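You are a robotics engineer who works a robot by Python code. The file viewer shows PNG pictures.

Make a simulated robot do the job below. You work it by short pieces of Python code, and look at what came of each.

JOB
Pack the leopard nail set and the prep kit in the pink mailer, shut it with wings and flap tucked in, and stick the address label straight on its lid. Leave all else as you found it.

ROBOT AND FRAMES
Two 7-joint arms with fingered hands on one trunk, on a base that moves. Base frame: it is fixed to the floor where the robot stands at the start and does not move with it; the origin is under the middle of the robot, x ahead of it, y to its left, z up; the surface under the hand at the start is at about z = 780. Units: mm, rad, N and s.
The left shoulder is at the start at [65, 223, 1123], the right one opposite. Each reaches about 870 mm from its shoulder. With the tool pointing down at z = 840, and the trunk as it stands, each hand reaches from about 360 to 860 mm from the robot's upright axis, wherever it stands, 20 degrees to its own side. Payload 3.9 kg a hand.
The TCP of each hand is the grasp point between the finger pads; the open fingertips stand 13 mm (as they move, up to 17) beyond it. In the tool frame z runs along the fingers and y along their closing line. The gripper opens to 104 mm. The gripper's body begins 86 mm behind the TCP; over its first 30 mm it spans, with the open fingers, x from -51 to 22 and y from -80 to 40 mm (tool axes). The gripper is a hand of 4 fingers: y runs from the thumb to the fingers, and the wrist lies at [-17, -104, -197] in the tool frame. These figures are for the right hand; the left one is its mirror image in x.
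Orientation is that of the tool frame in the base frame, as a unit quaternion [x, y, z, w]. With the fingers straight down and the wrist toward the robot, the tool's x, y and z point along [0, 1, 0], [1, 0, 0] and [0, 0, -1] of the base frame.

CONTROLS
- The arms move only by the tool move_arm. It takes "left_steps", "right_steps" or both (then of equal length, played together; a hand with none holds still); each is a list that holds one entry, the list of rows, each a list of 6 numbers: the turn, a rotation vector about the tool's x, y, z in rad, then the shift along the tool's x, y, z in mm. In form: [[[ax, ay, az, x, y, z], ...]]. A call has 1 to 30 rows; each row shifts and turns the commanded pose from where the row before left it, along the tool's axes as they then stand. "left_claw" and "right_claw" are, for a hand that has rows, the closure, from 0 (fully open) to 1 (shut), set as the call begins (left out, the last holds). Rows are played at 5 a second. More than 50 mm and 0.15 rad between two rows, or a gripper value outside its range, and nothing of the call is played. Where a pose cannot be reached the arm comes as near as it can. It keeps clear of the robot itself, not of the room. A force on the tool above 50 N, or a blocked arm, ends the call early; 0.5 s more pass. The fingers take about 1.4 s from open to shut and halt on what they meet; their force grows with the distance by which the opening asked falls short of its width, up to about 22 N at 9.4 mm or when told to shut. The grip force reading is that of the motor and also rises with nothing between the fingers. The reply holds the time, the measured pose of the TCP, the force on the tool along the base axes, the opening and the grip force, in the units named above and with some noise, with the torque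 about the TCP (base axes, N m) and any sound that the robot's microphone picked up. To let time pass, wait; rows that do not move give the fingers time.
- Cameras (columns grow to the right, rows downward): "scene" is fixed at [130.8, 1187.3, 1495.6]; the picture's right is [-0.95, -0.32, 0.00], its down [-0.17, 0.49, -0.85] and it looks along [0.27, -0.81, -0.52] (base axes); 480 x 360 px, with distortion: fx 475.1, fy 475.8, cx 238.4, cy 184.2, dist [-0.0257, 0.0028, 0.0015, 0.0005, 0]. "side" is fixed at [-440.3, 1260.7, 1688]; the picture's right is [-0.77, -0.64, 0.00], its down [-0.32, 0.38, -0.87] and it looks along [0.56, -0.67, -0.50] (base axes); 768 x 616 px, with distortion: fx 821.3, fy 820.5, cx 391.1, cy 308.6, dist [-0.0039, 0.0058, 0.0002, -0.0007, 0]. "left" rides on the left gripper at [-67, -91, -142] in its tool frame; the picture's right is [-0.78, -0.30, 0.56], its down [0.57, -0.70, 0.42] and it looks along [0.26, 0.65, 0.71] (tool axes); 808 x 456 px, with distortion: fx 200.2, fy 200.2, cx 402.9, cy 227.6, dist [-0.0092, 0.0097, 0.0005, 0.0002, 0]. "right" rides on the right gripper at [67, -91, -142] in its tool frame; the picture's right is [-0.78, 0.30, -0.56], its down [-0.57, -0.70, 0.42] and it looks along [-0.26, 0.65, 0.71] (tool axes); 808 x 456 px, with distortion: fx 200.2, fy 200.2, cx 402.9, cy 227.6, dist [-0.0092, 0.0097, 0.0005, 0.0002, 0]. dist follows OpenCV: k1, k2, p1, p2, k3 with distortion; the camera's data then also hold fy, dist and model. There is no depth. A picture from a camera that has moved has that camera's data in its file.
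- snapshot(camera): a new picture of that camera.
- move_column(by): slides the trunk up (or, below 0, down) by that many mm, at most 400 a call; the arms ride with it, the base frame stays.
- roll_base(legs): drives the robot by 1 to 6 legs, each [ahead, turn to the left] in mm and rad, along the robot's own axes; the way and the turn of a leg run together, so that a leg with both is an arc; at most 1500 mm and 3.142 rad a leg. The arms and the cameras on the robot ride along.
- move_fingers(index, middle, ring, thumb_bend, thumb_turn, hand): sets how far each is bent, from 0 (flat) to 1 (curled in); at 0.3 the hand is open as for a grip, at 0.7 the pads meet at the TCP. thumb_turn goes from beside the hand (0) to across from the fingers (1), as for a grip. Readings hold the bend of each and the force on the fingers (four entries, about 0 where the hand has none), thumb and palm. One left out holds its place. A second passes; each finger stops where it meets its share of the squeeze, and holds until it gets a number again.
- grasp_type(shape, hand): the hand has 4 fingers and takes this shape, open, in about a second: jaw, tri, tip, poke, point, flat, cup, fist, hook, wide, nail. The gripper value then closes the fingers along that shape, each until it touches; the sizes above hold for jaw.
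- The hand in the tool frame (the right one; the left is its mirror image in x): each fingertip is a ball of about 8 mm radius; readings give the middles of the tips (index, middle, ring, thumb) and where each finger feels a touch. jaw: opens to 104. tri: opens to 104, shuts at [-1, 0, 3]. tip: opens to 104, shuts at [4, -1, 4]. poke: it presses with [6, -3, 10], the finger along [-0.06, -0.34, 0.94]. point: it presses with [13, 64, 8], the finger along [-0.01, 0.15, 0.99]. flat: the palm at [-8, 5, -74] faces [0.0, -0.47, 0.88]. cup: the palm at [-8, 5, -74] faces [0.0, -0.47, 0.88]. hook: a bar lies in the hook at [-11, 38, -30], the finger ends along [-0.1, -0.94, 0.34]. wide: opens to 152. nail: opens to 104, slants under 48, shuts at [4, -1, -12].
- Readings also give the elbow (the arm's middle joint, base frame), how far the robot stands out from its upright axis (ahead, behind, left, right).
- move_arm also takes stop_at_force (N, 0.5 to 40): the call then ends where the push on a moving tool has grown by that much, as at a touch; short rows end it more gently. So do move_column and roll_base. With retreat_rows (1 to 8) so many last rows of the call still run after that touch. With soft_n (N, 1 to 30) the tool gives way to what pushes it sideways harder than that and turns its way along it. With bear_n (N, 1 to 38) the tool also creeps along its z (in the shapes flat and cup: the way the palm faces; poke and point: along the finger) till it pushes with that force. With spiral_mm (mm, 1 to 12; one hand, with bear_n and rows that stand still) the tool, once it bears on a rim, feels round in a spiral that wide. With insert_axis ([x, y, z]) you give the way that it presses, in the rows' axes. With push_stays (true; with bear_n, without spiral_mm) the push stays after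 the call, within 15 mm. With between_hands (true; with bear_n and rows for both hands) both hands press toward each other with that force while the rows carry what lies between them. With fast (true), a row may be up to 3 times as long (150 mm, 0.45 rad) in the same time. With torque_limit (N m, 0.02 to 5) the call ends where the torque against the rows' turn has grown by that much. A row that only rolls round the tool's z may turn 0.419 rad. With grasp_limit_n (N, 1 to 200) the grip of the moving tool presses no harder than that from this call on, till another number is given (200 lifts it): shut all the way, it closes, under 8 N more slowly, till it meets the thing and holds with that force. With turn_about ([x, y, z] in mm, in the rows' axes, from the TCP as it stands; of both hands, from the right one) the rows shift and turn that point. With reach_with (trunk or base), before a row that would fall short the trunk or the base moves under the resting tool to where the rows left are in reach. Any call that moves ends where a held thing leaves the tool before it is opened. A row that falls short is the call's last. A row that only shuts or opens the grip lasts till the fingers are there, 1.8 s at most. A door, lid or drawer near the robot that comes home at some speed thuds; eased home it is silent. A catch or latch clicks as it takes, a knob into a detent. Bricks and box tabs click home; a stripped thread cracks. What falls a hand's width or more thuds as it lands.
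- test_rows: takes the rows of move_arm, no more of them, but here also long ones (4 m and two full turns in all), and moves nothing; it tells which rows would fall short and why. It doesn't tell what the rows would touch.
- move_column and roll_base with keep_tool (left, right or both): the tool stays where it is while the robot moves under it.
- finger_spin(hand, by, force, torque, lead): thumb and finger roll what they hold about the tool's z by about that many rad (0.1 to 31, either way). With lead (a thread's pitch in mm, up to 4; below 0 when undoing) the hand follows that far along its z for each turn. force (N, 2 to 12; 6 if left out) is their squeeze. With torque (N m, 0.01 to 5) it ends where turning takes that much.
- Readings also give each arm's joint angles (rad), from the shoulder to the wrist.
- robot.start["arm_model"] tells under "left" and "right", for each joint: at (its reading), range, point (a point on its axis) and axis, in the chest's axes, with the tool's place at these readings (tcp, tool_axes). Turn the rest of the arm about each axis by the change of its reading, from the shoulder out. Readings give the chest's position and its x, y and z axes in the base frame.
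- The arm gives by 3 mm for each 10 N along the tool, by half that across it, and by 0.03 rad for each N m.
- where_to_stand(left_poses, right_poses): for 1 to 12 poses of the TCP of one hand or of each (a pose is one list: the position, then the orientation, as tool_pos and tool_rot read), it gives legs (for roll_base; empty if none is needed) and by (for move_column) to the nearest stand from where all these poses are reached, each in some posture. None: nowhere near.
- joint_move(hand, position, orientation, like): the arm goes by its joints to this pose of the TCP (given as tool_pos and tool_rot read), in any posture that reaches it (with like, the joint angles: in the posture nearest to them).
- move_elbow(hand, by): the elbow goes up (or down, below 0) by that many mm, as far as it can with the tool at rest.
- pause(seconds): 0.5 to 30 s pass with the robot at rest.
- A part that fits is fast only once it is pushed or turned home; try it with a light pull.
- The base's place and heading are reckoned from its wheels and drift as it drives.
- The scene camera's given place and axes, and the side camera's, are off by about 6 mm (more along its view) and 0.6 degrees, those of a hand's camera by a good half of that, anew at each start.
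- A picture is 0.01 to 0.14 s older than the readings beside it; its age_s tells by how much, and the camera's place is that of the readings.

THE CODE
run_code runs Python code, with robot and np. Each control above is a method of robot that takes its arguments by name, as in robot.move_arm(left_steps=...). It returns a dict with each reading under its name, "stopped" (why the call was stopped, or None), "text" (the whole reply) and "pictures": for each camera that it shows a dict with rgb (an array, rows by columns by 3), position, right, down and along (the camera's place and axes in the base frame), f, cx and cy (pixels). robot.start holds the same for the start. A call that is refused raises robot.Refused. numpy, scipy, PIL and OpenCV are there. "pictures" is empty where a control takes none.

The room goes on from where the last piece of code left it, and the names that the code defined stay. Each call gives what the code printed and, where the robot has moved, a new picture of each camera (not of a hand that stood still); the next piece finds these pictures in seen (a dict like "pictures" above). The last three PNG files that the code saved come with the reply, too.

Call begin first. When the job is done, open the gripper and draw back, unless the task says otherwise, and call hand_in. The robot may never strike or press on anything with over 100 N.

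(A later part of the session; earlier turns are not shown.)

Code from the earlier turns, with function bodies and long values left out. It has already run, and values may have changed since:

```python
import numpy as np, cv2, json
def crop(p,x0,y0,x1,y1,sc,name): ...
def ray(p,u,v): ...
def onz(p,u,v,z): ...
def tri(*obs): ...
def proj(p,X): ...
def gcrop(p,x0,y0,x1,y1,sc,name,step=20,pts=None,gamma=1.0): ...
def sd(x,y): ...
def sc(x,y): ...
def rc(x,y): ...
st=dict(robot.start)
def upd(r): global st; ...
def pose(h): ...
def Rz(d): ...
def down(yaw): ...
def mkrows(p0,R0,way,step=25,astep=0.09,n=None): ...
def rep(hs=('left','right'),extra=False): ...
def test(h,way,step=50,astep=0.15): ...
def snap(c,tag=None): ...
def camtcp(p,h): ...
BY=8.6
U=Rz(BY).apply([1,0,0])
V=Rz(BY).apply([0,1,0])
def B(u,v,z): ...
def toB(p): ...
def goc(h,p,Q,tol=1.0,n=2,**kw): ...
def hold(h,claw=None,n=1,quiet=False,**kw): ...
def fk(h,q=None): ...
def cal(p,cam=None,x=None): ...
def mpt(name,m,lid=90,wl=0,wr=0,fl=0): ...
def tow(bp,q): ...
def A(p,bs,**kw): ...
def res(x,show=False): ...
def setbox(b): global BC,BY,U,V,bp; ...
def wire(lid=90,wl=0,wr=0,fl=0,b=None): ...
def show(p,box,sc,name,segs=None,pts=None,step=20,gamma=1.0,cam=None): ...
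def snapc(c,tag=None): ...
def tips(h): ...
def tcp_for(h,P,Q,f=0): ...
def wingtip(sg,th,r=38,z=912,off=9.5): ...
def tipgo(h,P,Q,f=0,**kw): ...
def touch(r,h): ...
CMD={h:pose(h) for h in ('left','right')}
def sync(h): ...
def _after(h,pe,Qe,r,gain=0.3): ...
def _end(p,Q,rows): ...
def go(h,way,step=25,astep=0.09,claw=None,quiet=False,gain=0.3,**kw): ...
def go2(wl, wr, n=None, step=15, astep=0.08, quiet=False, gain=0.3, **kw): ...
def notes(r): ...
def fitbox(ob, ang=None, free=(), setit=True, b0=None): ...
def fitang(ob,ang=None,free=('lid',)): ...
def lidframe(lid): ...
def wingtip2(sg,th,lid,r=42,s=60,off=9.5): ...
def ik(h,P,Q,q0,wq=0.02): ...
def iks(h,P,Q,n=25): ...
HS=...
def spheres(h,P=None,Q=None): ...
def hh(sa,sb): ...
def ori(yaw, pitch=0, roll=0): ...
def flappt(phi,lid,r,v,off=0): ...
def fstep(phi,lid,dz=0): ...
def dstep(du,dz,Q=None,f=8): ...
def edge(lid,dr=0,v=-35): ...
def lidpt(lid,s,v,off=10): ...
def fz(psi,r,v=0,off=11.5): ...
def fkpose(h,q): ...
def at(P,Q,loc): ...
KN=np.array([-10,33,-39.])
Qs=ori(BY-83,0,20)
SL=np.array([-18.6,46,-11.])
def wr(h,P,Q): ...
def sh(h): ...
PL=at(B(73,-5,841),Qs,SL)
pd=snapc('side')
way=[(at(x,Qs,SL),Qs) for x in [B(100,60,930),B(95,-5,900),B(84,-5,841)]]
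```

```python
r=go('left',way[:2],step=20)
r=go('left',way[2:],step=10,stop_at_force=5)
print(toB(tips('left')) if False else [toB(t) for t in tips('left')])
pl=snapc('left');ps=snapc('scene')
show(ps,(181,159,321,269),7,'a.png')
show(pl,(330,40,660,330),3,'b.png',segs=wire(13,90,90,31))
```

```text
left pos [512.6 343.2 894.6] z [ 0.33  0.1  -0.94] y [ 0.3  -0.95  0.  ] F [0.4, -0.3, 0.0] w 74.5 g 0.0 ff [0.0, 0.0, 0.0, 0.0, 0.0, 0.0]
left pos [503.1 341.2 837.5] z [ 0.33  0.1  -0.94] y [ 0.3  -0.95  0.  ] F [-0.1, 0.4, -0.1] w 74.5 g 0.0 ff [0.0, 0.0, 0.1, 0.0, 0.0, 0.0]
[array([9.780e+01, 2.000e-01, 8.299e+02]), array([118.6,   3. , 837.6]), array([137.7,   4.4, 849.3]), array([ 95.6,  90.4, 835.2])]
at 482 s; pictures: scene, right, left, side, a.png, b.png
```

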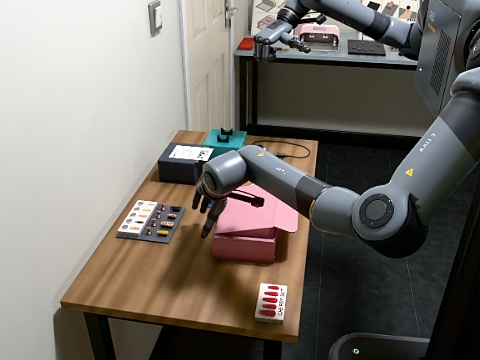

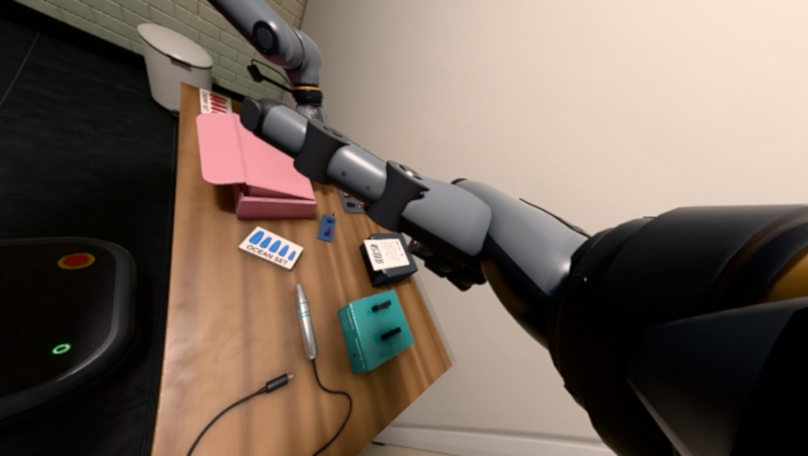

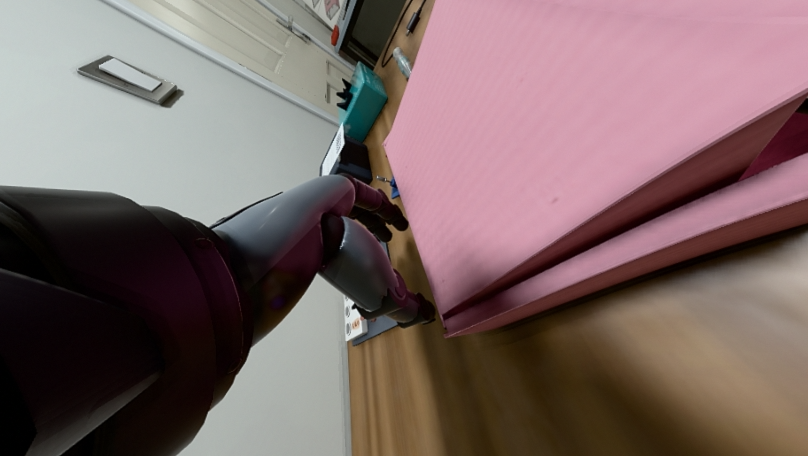

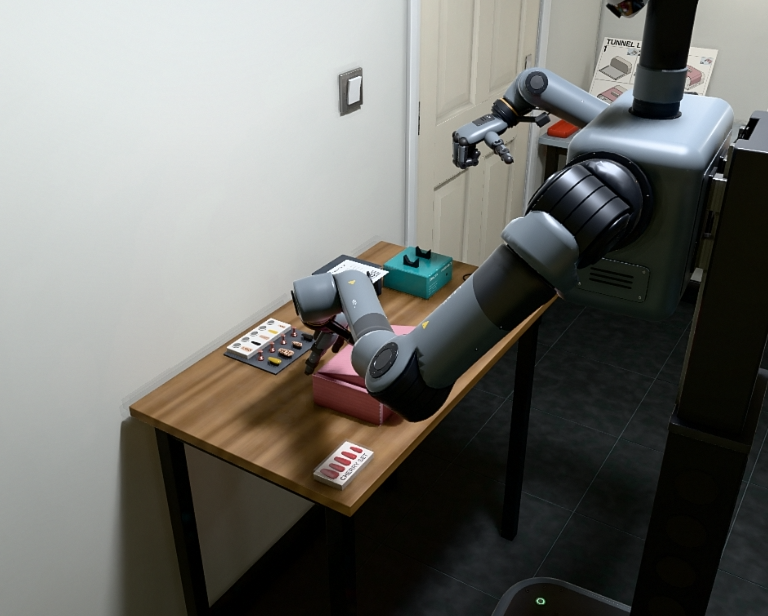

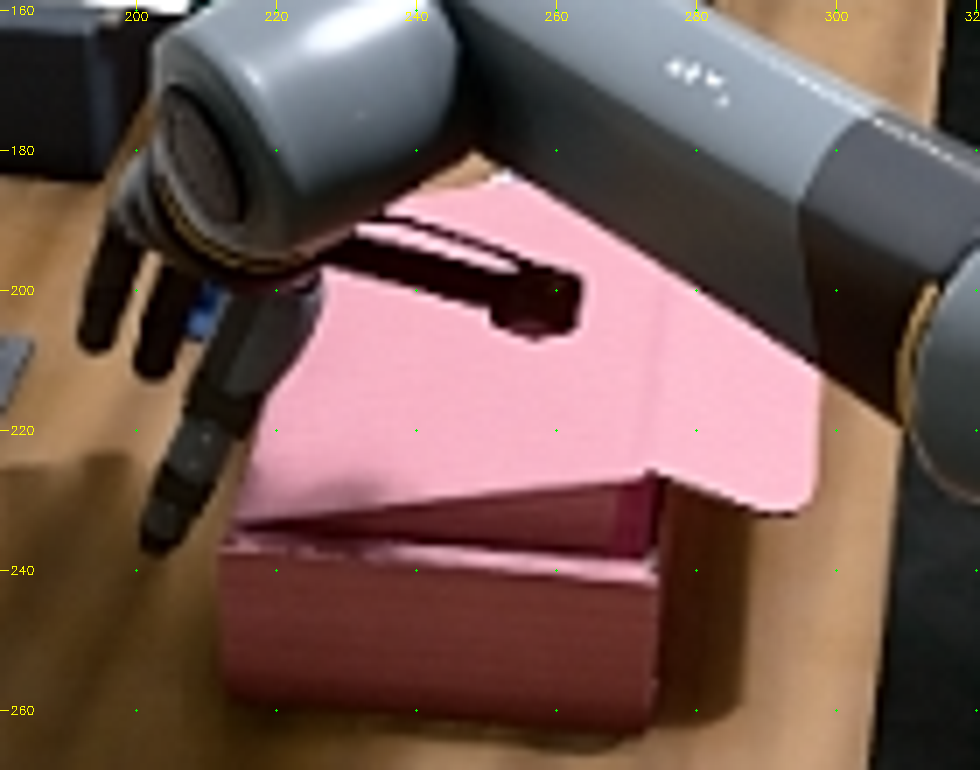

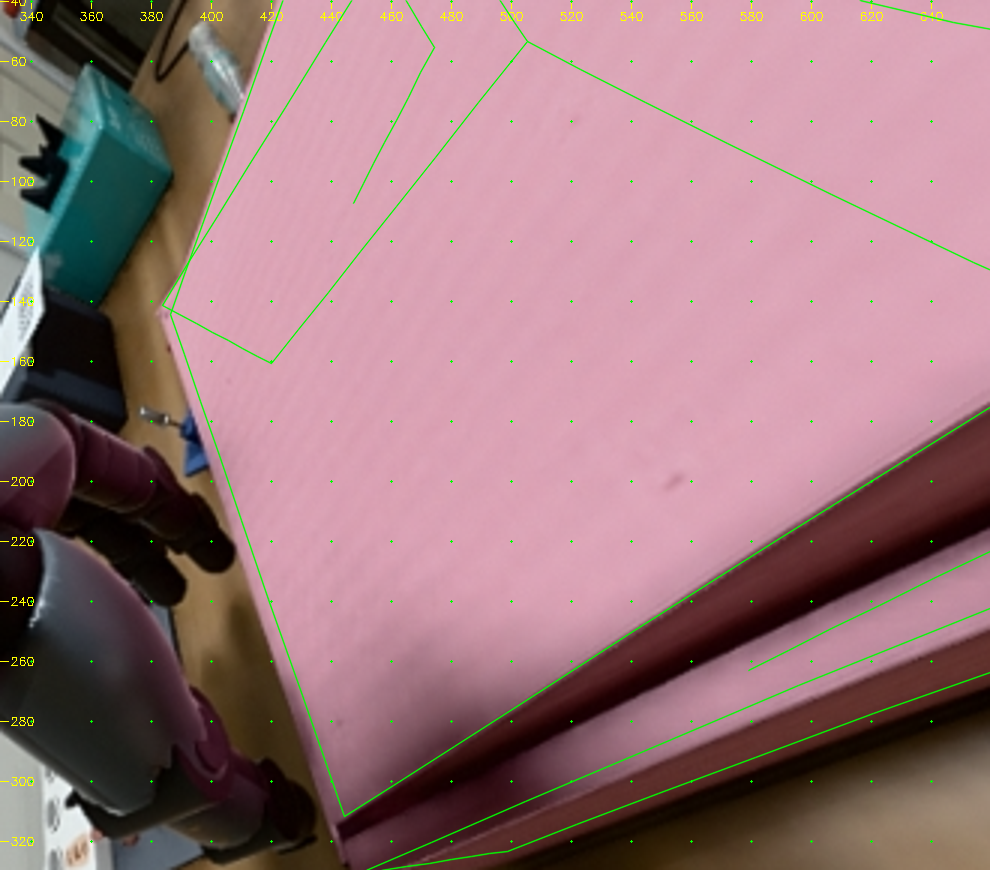

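```python
r=go('left',[(at(B(73,-5,841),Qs,SL),Qs)],step=4,stop_at_force=3)
print([toB(t).round(1) for t in tips('left')])
print(st['right_fingertips'],st['right_bend'],st['right_joint angles'])
Qk=ori(BY+15,18)
wayR=[(at(B(0,-200,1040),ori(BY+35,14),KN),ori(BY+35,14)),(at(B(-20,-60,945),Qk,KN),Qk),(at(B(-135,10,915),Qk,KN),Qk)]
print(toB(pose('right')[0]+pose('right')[1].apply(KN)))
for P,Q in wayR: print(np.linalg.norm(wr('right',P,Q)-sh('right')).round(),hh(spheres('left'),spheres('right',P,Q)))
test('right',wayR+[(at(B(-132,15,860),Qk,KN),Qk)])
```

```text
> left_touch: [[-19.6, 46.0, -13.9], -, -, -]
left pos [491.2 338.  838.7] z [ 0.33  0.1  -0.94] y [ 0.3  -0.95  0.  ] F [0.7, -0.2, 0.1] w 72.8 g 4.4 ff [0.5, 0.1, 0.0, 0.0, 0.1, 0.1]
[array([8.480e+01, 8.000e-01, 8.314e+02]), array([105.6,   2.8, 839.2]), array([125.4,   3.4, 850.5]), array([ 84.,  88., 836.])]
[[8.8, -5.4, -55.7], [-11.1, -7.0, -55.7], [-29.6, -10.2, -61.6], [108.0, -29.2, -79.4]] [1.0, 1.0, 1.0, 0.35, 0.0] [-0.201, 1.005, 0.408, 2.149, 1.555, -1.265, -0.483]
[  25.3 -348.9 1124. ]
313.0 (233, (3, 4))
342.0 (89, (8, 13))
340.0 (113, (8, 9))
every row is in reach
right fingertips at the last pose, as now bent (base frame): [[234.0, 266.0, 863.0], [242.0, 248.0, 863.0], [246.0, 229.0, 867.0], [164.0, 343.0, 879.0]]
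at 483 s; pictures: scene, left, side
```

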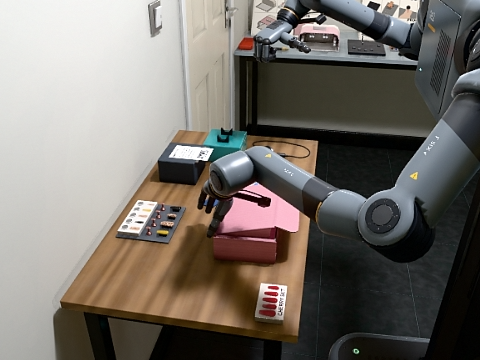

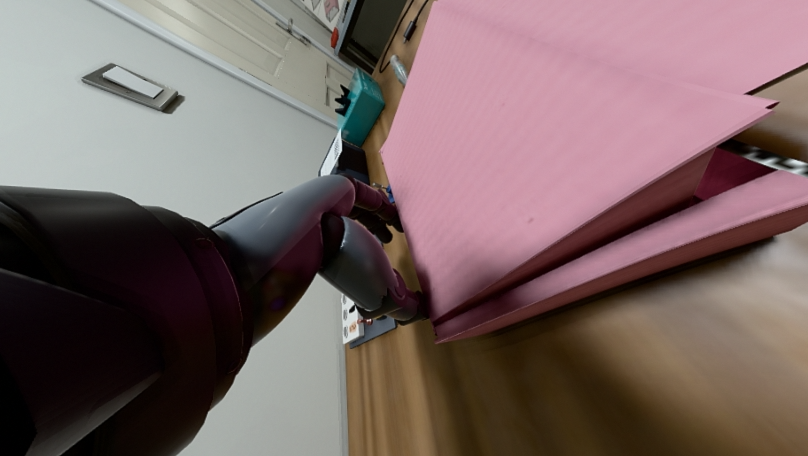

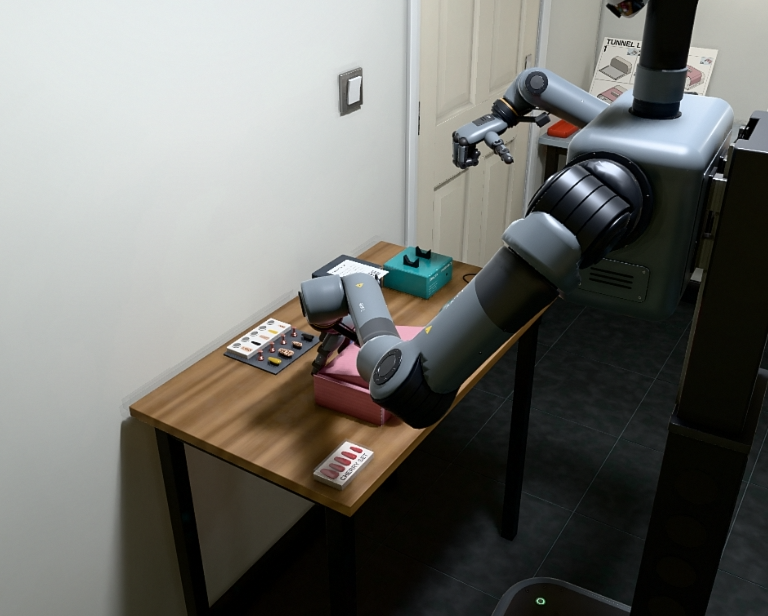

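```python
P,Q=pose('left');print('touch',toB(P+Q.apply([-19.6,46,-13.9])))
wayR[0]=(at(B(25,-200,1020),ori(BY+35,14),KN),ori(BY+35,14))
r=go('right',wayR,step=25)
print(st['right_joint angles'])
def kn(): 
    P,Q=pose('right');return toB(P+Q.apply(KN)).round(1)
print(kn())
ps=snapc('scene');pr=snapc('right')
show(ps,(201,139,361,269),6,'a.png')
```

```text
touch [ 71.2  -4.2 845.2]
right pos [255.6 264.8 864.8] z [ 0.28  0.13 -0.95] y [0.86 0.41 0.31] F [0.0, -0.2, 0.4] w 90.9 g 0.1 ff [0.0, 0.0, 0.1, 0.1, 0.1, 0.1]
[-0.628, 0.225, -0.951, 2.03, -1.031, -0.698, 0.902]
[-135.2   11.7  912.1]
at 488 s; pictures: scene, right, left, side, a.png
```

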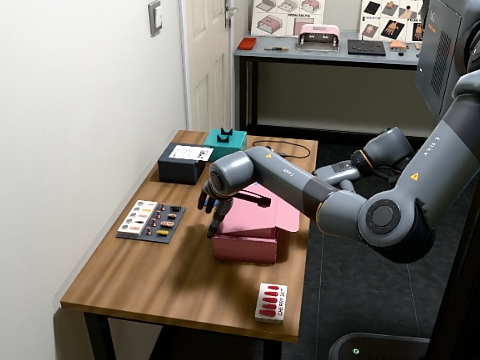

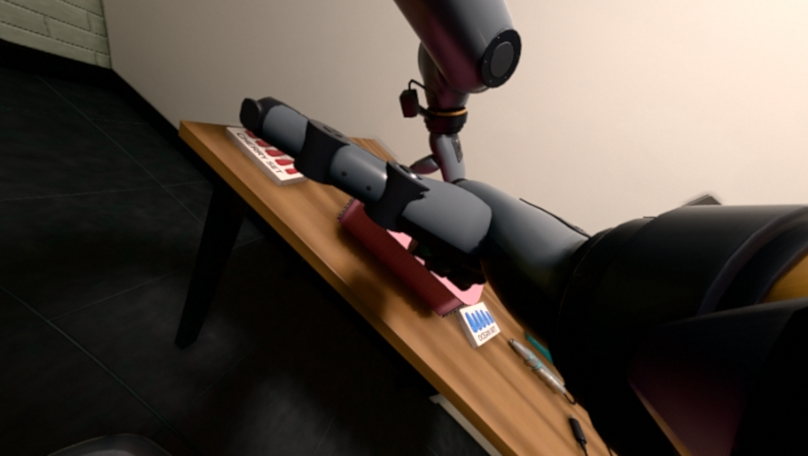

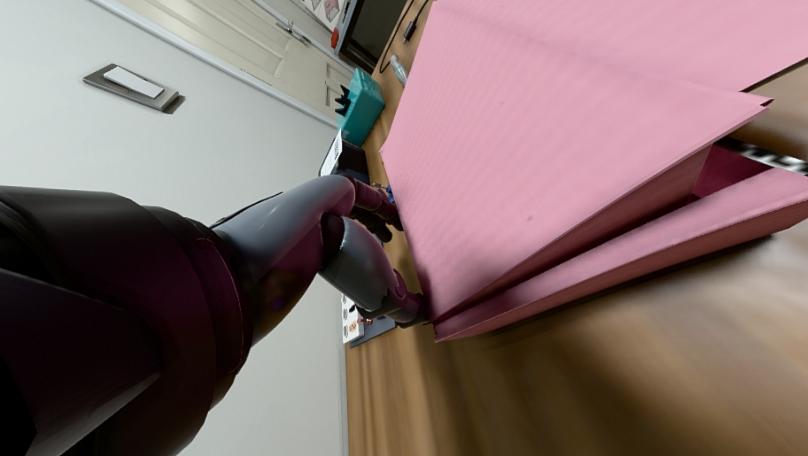

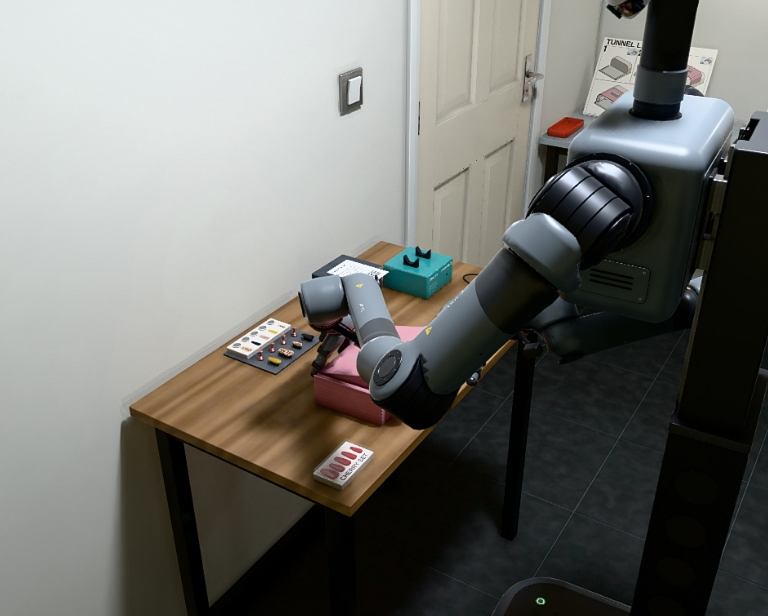

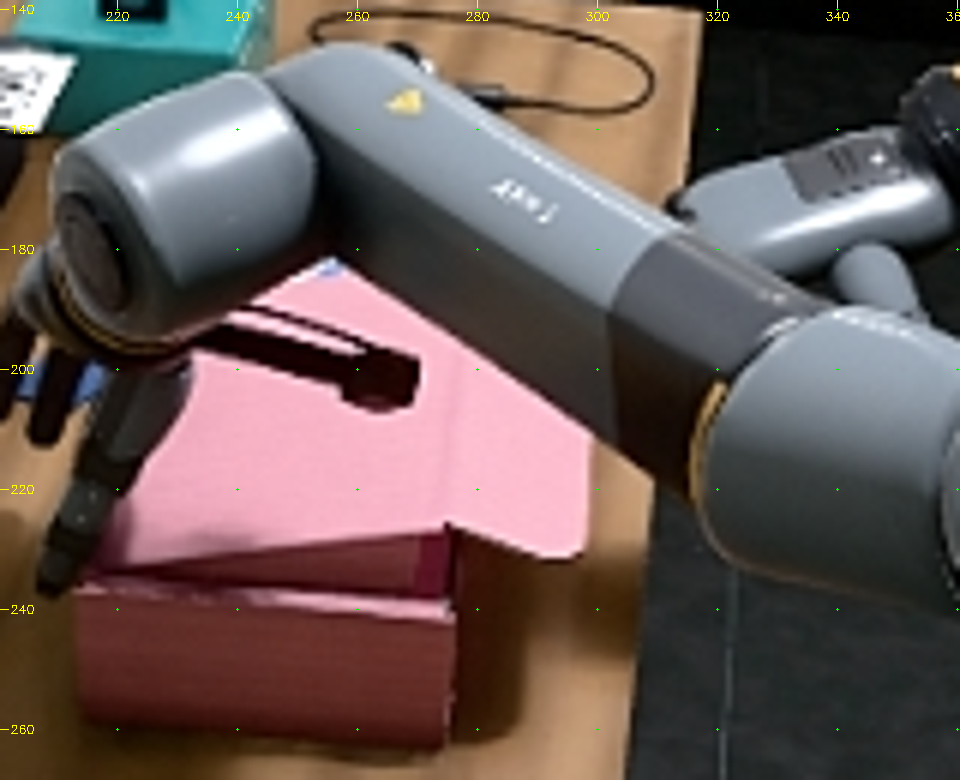

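```python
test('right',[(at(B(-133,18,858),Qk,KN),Qk),(at(B(-80,18,858),Qk,KN),Qk),(at(B(-45,18,868),Qk,KN),Qk)])
r=go('right',[(at(B(-133,18,858),Qk,KN),Qk)],step=8,stop_at_force=3)
print(kn())
def FB(h): 
    f=np.array(st[h+'_force']);return np.array([f@U,f@V,f[2]]).round(1)
import re
def tB(r,h):
    P,Q=pose(h);out=[]
    for l in touch(r,h):
        for m in re.findall(r'\[(-?[\d.]+), (-?[\d.]+), (-?[\d.]+)\]',l):
            x=np.array(m,float);out.append((x.tolist(),toB(P+Q.apply(x)).round(1).tolist()))
    return out
def kstep(du,dz,f=10,step=2,dv=0):
    p,Q0=CMD['right']
    r=go('right',[(p+du*U+dv*V+[0,0,dz],Q0)],step=step,quiet=True,gain=0,stop_at_force=f)
    print('kn',kn(),'FR',FB('right'),'FL',FB('left'),'ff',st['right_finger forces'][:4],st['left_finger forces'][:5],tB(r,'right'))
    return r
if not r['stopped']:
    for i in range(6):
        r=kstep(4,0,f=4)
        if FB('right')[0]<-2 or r['stopped']: break
ps=snapc('scene');show(ps,(201,159,331,269),7,'a.png')
```

```text
every row is in reach
right fingertips at the last pose, as now bent (base frame): [[320.0, 283.0, 874.0], [327.0, 266.0, 874.0], [332.0, 247.0, 878.0], [250.0, 361.0, 890.0]]
right pos [256.9 271.1 810.2] z [ 0.28  0.13 -0.95] y [0.86 0.41 0.31] F [0.5, -0.4, 0.3] w 90.9 g 0.1 ff [0.1, 0.0, 0.0, 0.0, 0.0, 0.0]
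[-132.7   17.5  857.5]
kn [-127.6   17.9  856.1] FR [0.1 0.5 0. ] FL [-0.1 -0.4 -0.2] ff [0.0, 0.0, 0.0, 0.1] [0.2, 0.0, 0.0, 0.0, 0.1] []
kn [-123.4   17.1  858.3] FR [ 0.  -1.5 -1. ] FL [0.2 0.8 0.3] ff [0.0, 0.0, 0.0, 0.0] [0.2, 0.1, 0.0, 0.0, 0.0] []
kn [-119.1   17.2  857.4] FR [ 0.3 -0.3 -0.2] FL [-0.6 -0.7  0.4] ff [0.0, 0.1, 0.1, 0.0] [0.1, 0.0, 0.0, 0.0, 0.0] []
kn [-116.2   17.   857.3] FR [-1.4  0.4  0.3] FL [ 1.5 -0.4 -0.4] ff [0.0, 1.4, 0.1, 0.1] [0.6, 0.1, 0.0, 0.0, 0.2] [([-14.5, 33.1, -40.5], [-115.4, 12.5, 858.8])]
kn [-114.3   17.7  858.1] FR [-1.7  0.5  0.5] FL [2.5 0.4 1. ] ff [0.0, 1.6, 0.0, 0.1] [1.6, 0.0, 0.1, 0.1, 0.4] [([-13.7, 34.1, -40.1], [-112.7, 14.3, 859.5])]
kn [-109.8   17.3  856.4] FR [-3.5 -0.6  0.7] FL [3.3 0.5 0.4] ff [0.1, 3.9, 0.1, 0.0] [2.5, 0.1, 0.0, 0.0, 0.9] [([-13.9, 35.3, -39.8], [-107.0, 14.1, 857.9])]
at 495 s; pictures: scene, right, left, side, a.png
```

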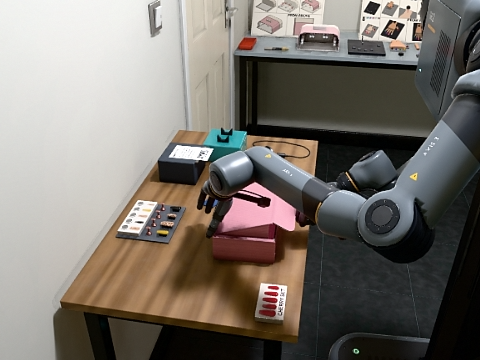

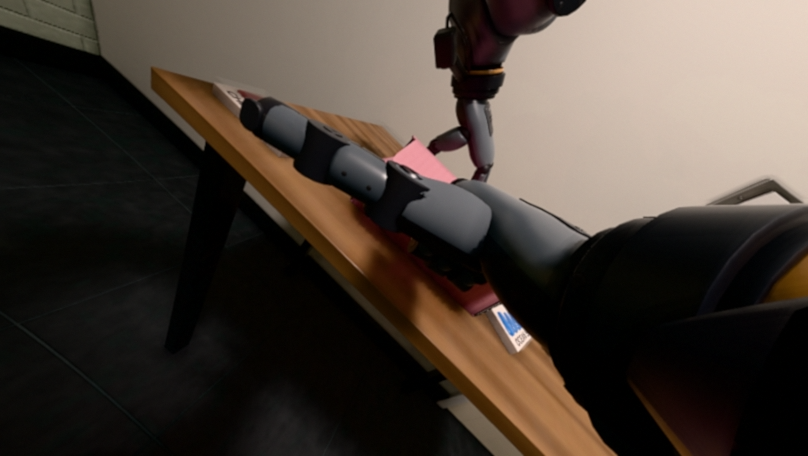

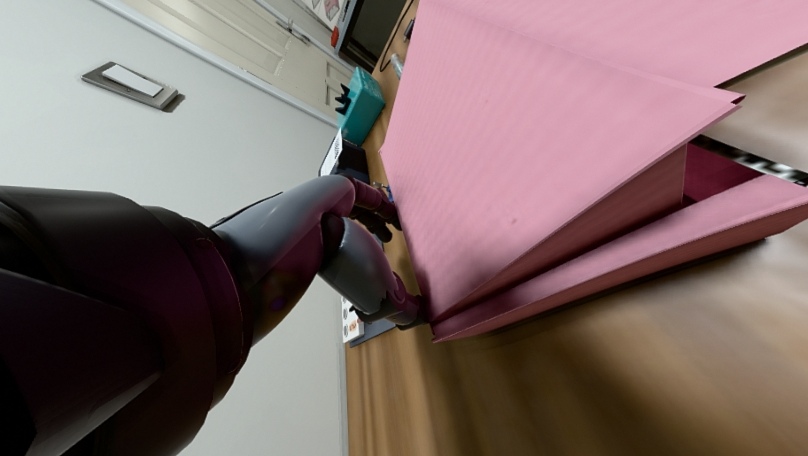

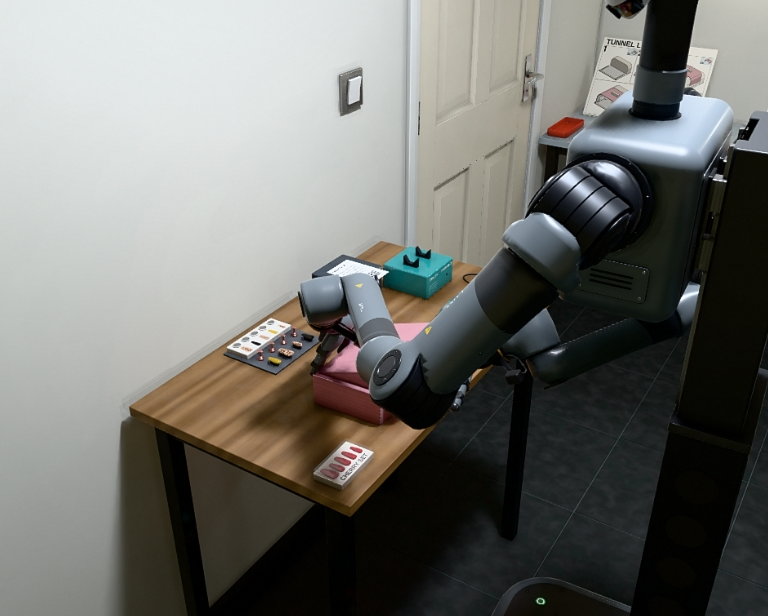

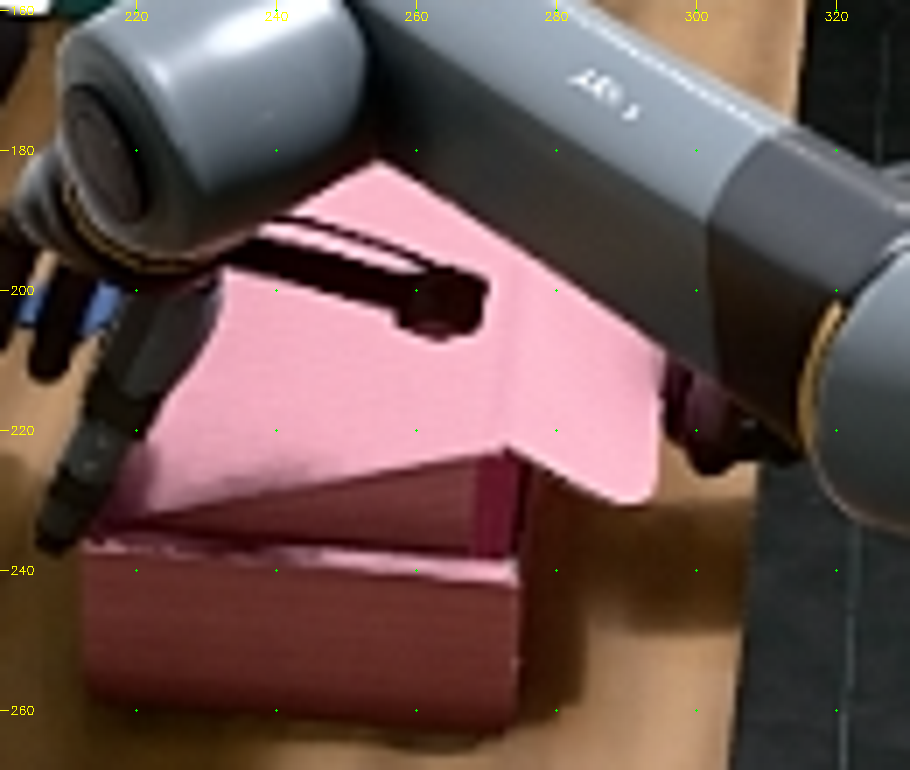

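```python
for i in range(5):
    r=kstep(5,0,f=6)
    if FB('right')[0]<-12 or r['stopped']: break
ps=snapc('scene');show(ps,(201,159,331,269),7,'a.png')
```

```text
kn [-106.2   16.7  856.5] FR [-4.9 -0.8  0.1] FL [4.2 0.8 0.7] ff [0.1, 4.3, 0.0, 0.0] [2.6, 0.0, 0.0, 0.0, 1.5] [([-14.5, 33.9, -41.0], [-104.9, 12.4, 858.7])]
kn [-100.5   16.3  857.4] FR [-4.6 -0.6  0.8] FL [4.3 0.3 0.1] ff [0.0, 3.7, 1.1, 0.0] [3.0, 0.0, 0.0, 0.1, 1.3] [([-13.7, 32.9, -41.5], [-100.4, 12.6, 859.8]), ([-34.2, 28.0, -43.9], [-100.4, -8.6, 860.6])]
kn [-95.6  17.3 857.8] FR [-4.8 -1.  -0.1] FL [4.3 1.1 0.6] ff [0.1, 0.8, 3.8, 0.1] [3.0, 0.1, 0.1, 0.1, 1.5] [([-14.0, 33.0, -41.0], [-95.1, 13.3, 859.7]), ([-34.0, 28.3, -43.2], [-95.0, -7.4, 860.4])]
kn [-90.4  18.9 859. ] FR [-5.3 -0.7  0.3] FL [4.  0.4 0.9] ff [0.1, 0.1, 4.3, 0.1] [2.5, 0.0, 0.0, 0.1, 1.7] [([-33.0, 28.5, -43.1], [-89.9, -4.7, 861.6])]
kn [-85.9  18.6 858.9] FR [-4.6 -1.   0.1] FL [3.6 0.6 1.3] ff [0.0, 4.1, 0.0, 0.0] [2.0, 0.0, 0.0, 0.0, 1.9] [([-14.1, 33.8, -42.1], [-85.1, 14.6, 862.1])]
at 501 s; pictures: scene, right, left, side, a.png
```

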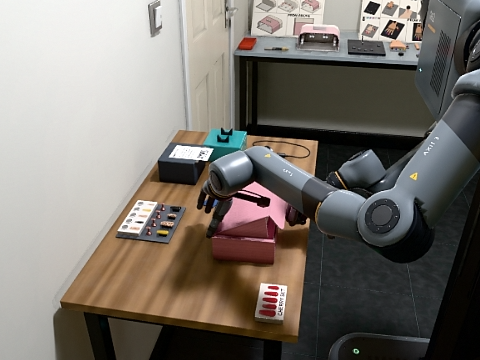

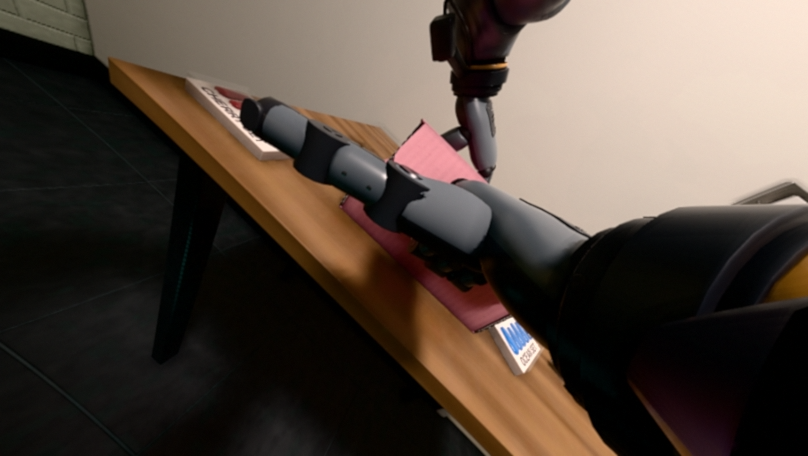

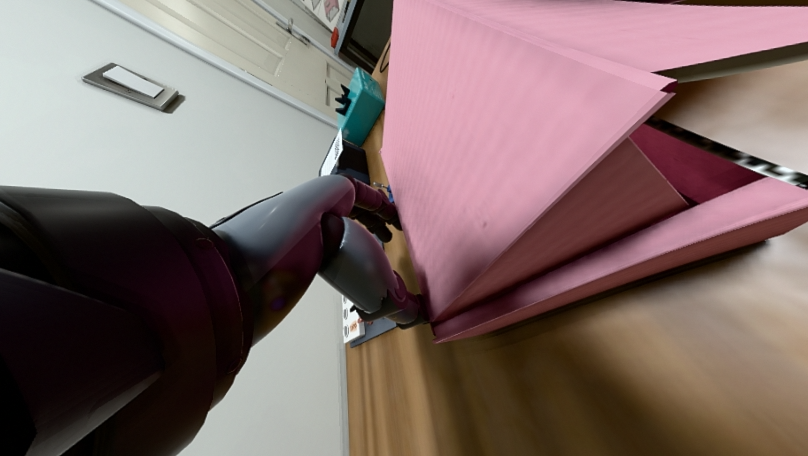

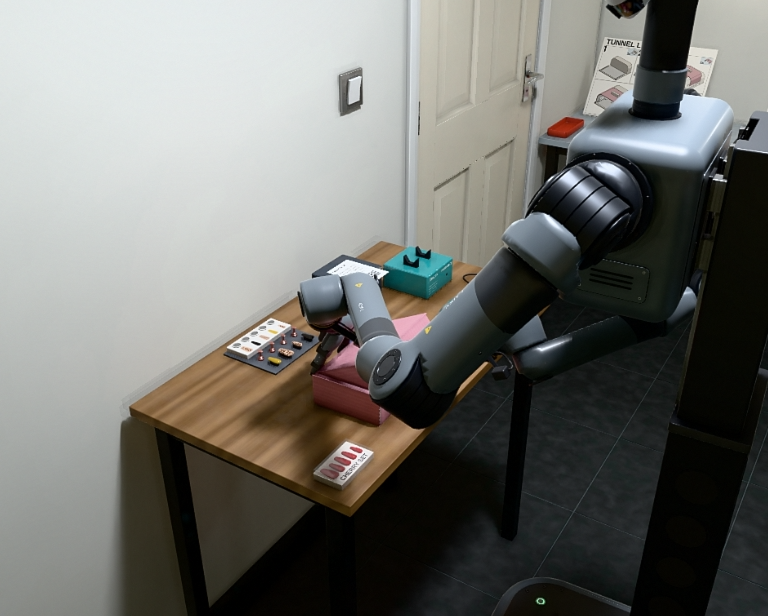

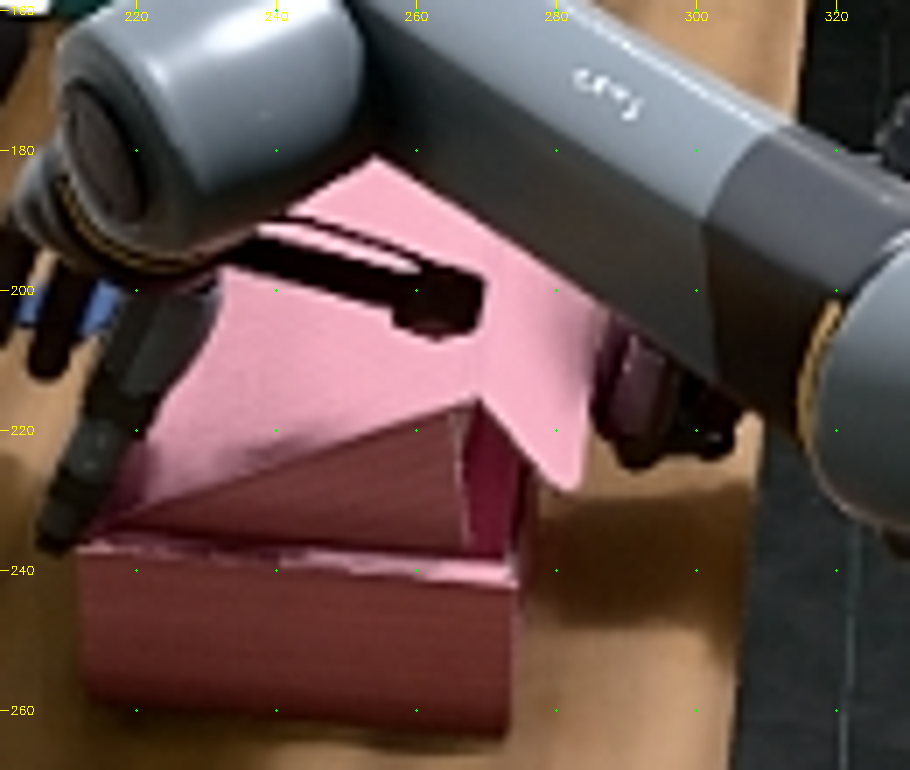

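```python
for du,dz in [(5,1),(5,1),(5,1),(5,0),(5,0)]:
    r=kstep(du,dz,f=4)
    if FB('right')[0]<-8 or r['stopped']: break
ps=snapc('scene');show(ps,(201,159,331,269),7,'a.png')
```

```text
kn [-80.   18.2 858.3] FR [-3.9 -0.8 -0.5] FL [2.9 1.1 0.6] ff [0.1, 3.6, 0.1, 0.0] [2.4, 0.0, 0.1, 0.0, 1.1] [([-13.6, 34.0, -42.0], [-79.0, 14.7, 861.5])]
kn [-76.5  16.8 860.6] FR [-4.2  0.4  0. ] FL [ 3.1 -0.3  2.1] ff [0.0, 2.8, 0.6, 0.1] [2.6, 0.1, 0.1, 0.0, 1.1] [([-14.4, 33.3, -41.5], [-75.8, 12.4, 863.1]), ([-34.0, 28.2, -43.5], [-76.0, -7.9, 863.5])]
kn [-70.9  16.4 861.1] FR [-2.5 -0.  -0.4] FL [ 3.3 -0.4  1.3] ff [0.0, 0.1, 3.1, 0.0] [2.2, 0.1, 0.0, 0.1, 1.3] [([-34.1, 28.0, -43.8], [-70.7, -8.4, 864.2])]
kn [-66.1  17.6 862.7] FR [-4.5  0.1  1.5] FL [4.2 1.6 0.1] ff [0.0, 4.7, 0.0, 0.0] [2.9, 0.0, 0.0, 0.0, 1.4] [([-13.4, 30.6, -35.3], [-66.3, 14.0, 858.4])]
   > left_touch: [[-19.0, 47.1, -12.9], -, -, [-8.4, -48.7, -9.3]]
   > right_touch: [-, [-13.2, 29.9, -29.0], -, -]
   > stopped in row 3 (right hand): the force on the tool changed by as much as was asked; the commanded pose now lies on the row's line, as far along as the tool got
kn [-63.8  18.3 861.6] FR [-5.4  0.1  2. ] FL [3.9 0.6 0.3] ff [0.0, 6.4, 0.1, 0.1] [3.1, 0.1, 0.0, 0.1, 1.5] [([-13.2, 29.9, -29.0], [-62.7, 15.2, 851.1])]
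at 507 s; pictures: scene, right, side, a.png
```

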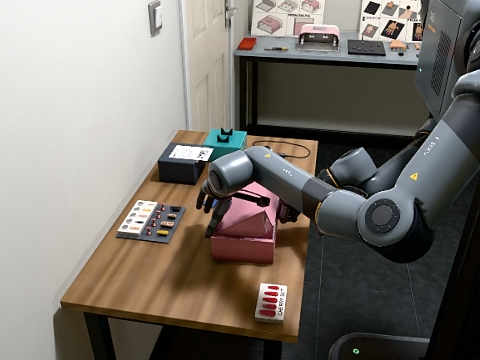

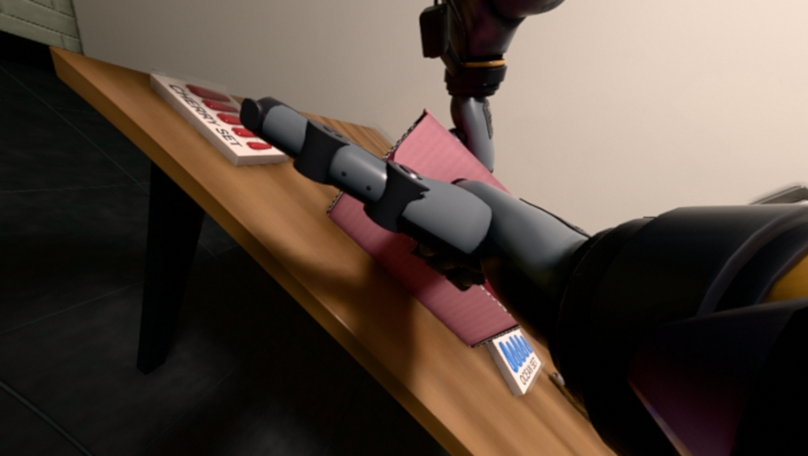

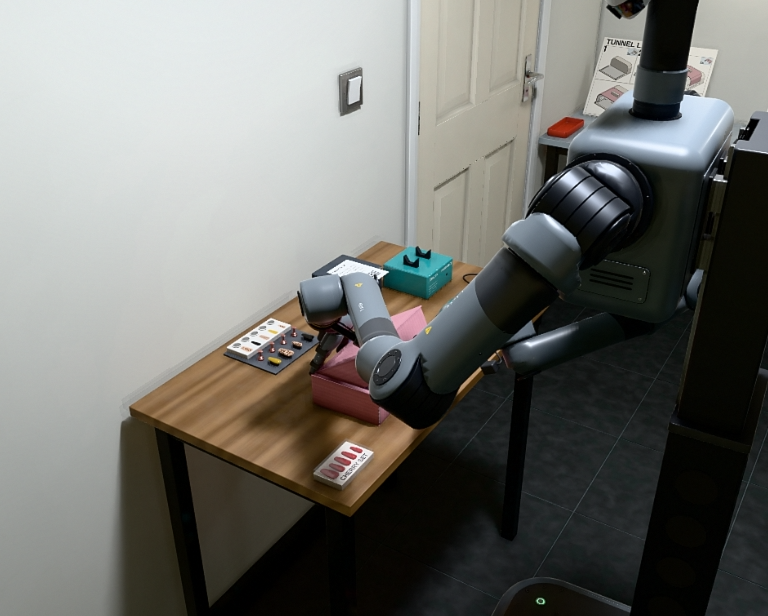

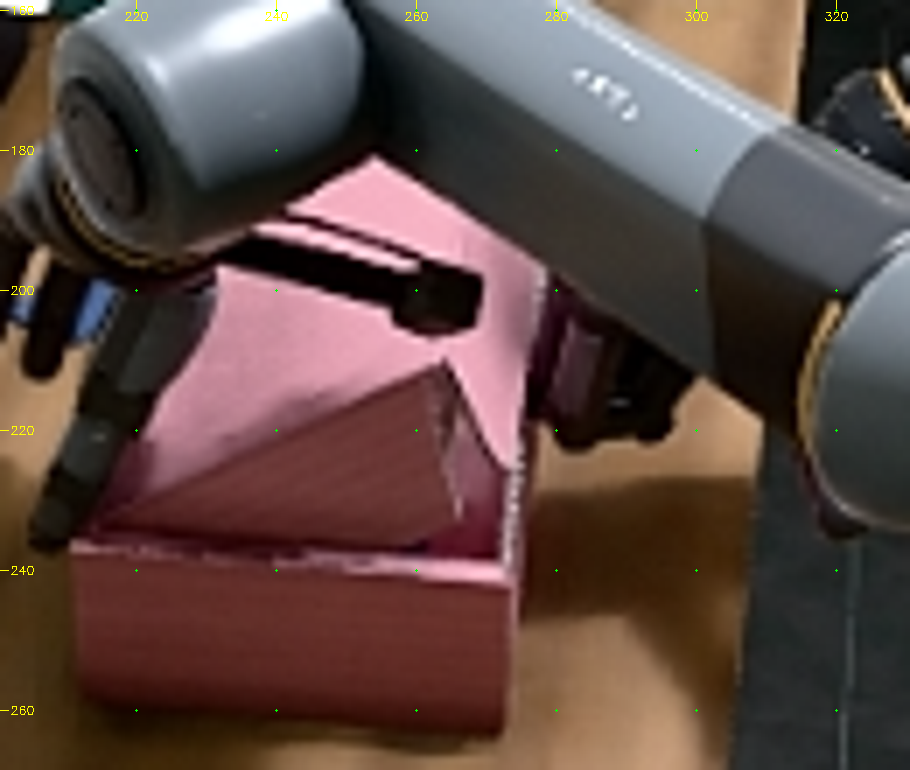

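```python
for du,dz in [(-6,0),(-6,0),(-6,-1),(-6,-1),(-8,-1),(-10,0),(-12,0)]:
    r=kstep(du,dz,f=8,step=3)
ps=snapc('scene');pl=snapc('left');pr=snapc('right')
show(ps,(201,159,331,269),7,'a.png')
show(pl,(370,0,808,360),2,'b.png')
```

```text
kn [-69.2  15.6 860.8] FR [-2.6 -0.8  0. ] FL [ 2.9  0.7 -0.1] ff [0.0, 2.4, 0.1, 0.0] [1.7, 0.0, 0.0, 0.1, 0.9] [([-14.6, 34.1, -41.9], [-67.9, 11.2, 863.9])]
kn [-75.2  18.4 859.7] FR [-1.4 -0.3  0.6] FL [1.5 0.8 1.2] ff [0.0, 0.1, 1.3, 0.0] [1.2, 0.1, 0.0, 0.0, 0.6] [([-34.2, 27.6, -44.1], [-75.5, -6.7, 862.9])]
kn [-81.4  17.8 860.4] FR [-0.7 -0.8 -0.5] FL [1.1 0.1 0.6] ff [0.0, 0.0, 0.9, 0.0] [1.2, 0.0, 0.1, 0.1, 0.3] [([-34.3, 28.8, -44.1], [-80.4, -7.1, 864.0])]
kn [-87.8  18.8 858. ] FR [-0.5 -0.7 -0.2] FL [ 1.1 -0.   0.7] ff [0.0, 0.3, 0.0, 0.1] [0.9, 0.0, 0.1, 0.0, 0.2] [([-13.9, 36.0, -45.3], [-85.9, 15.3, 864.9])]
kn [-96.5  18.2 858.5] FR [ 0.1 -0.7 -0.4] FL [1.2 0.5 0.5] ff [0.0, 0.0, 0.1, 0.1] [0.5, 0.0, 0.0, 0.1, 0.0] []
kn [-106.2   18.4  858.9] FR [-0.1  0.3  0.3] FL [ 0.4 -0.2  1.3] ff [0.1, 0.0, 0.0, 0.0] [0.4, 0.0, 0.0, 0.1, 0.0] []
kn [-117.6   17.3  857.7] FR [-0.6  0.9 -0.1] FL [-0.2  1.1 -0.3] ff [0.0, 0.1, 0.0, 0.1] [0.4, 0.1, 0.1, 0.0, 0.0] []
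at 515 s; pictures: scene, right, left, side, a.png, b.png
```

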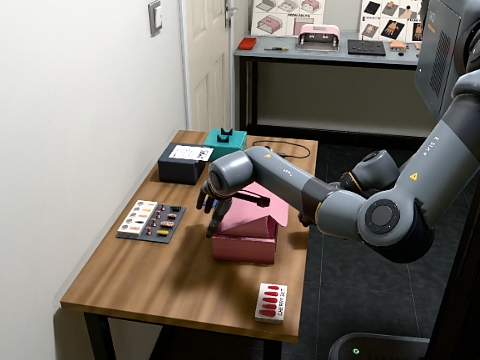

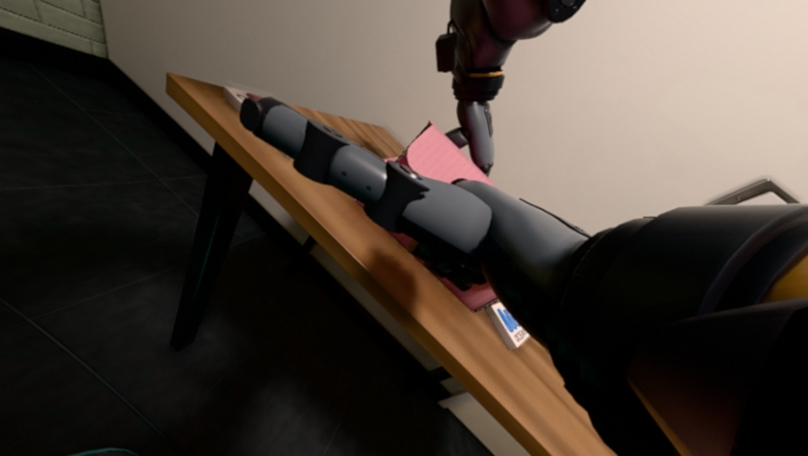

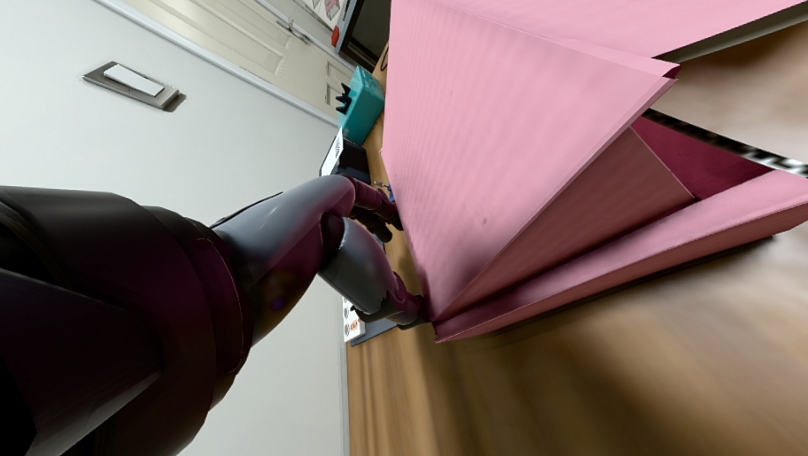

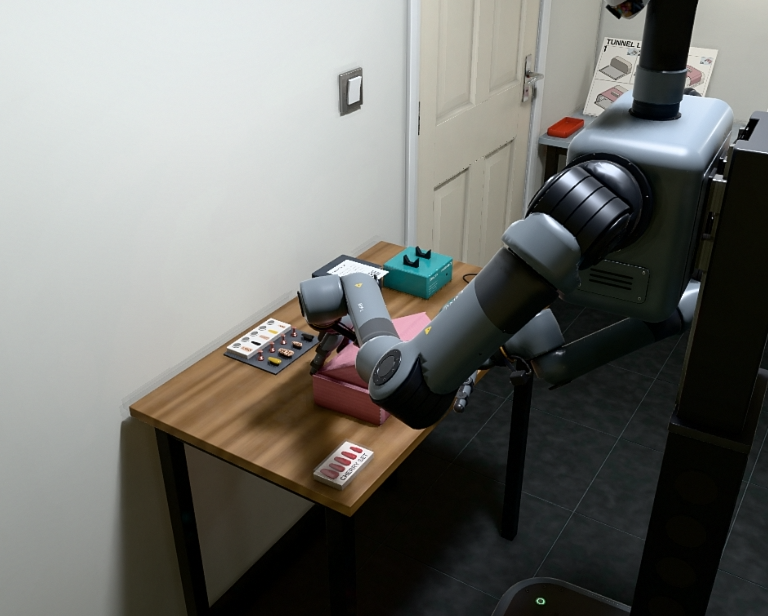

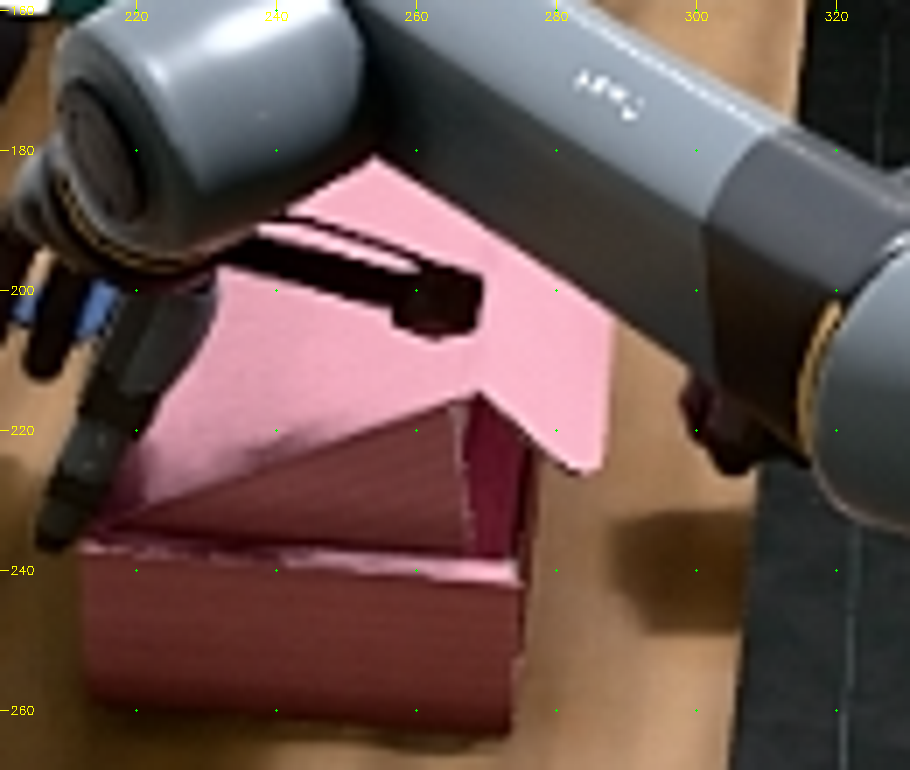

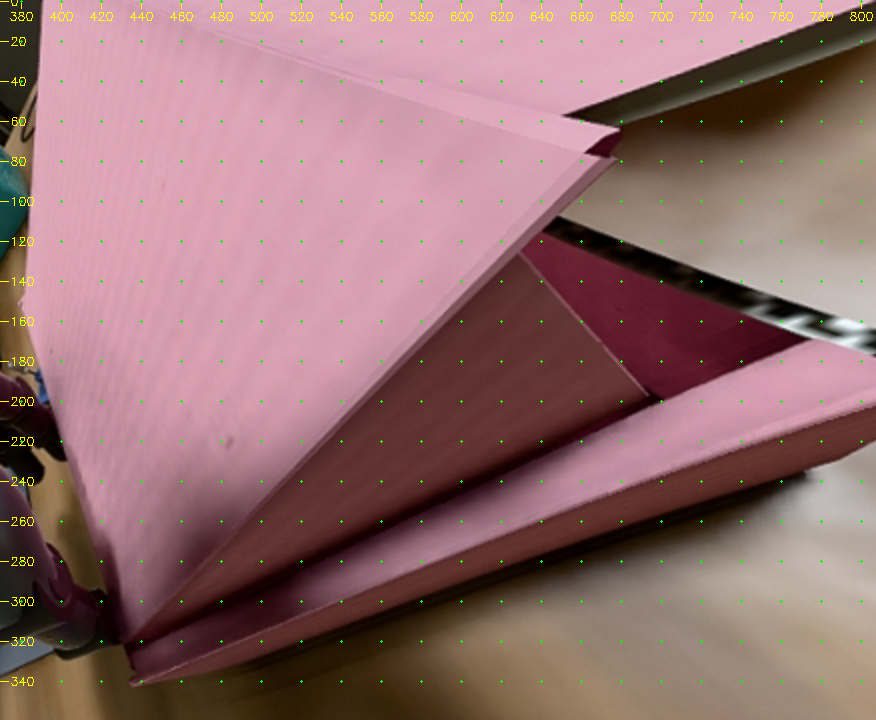

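```python
W_=wire(26,90,90,69)
show(ps,(201,189,301,269),9,'a.png',segs=W_)
show(pl,(370,0,808,360),2,'b.png',segs=W_)
show(pr,(330,100,550,360),4,'c.png',segs=W_)
```

```text
at 515 s; pictures: a.png, b.png, c.png
```

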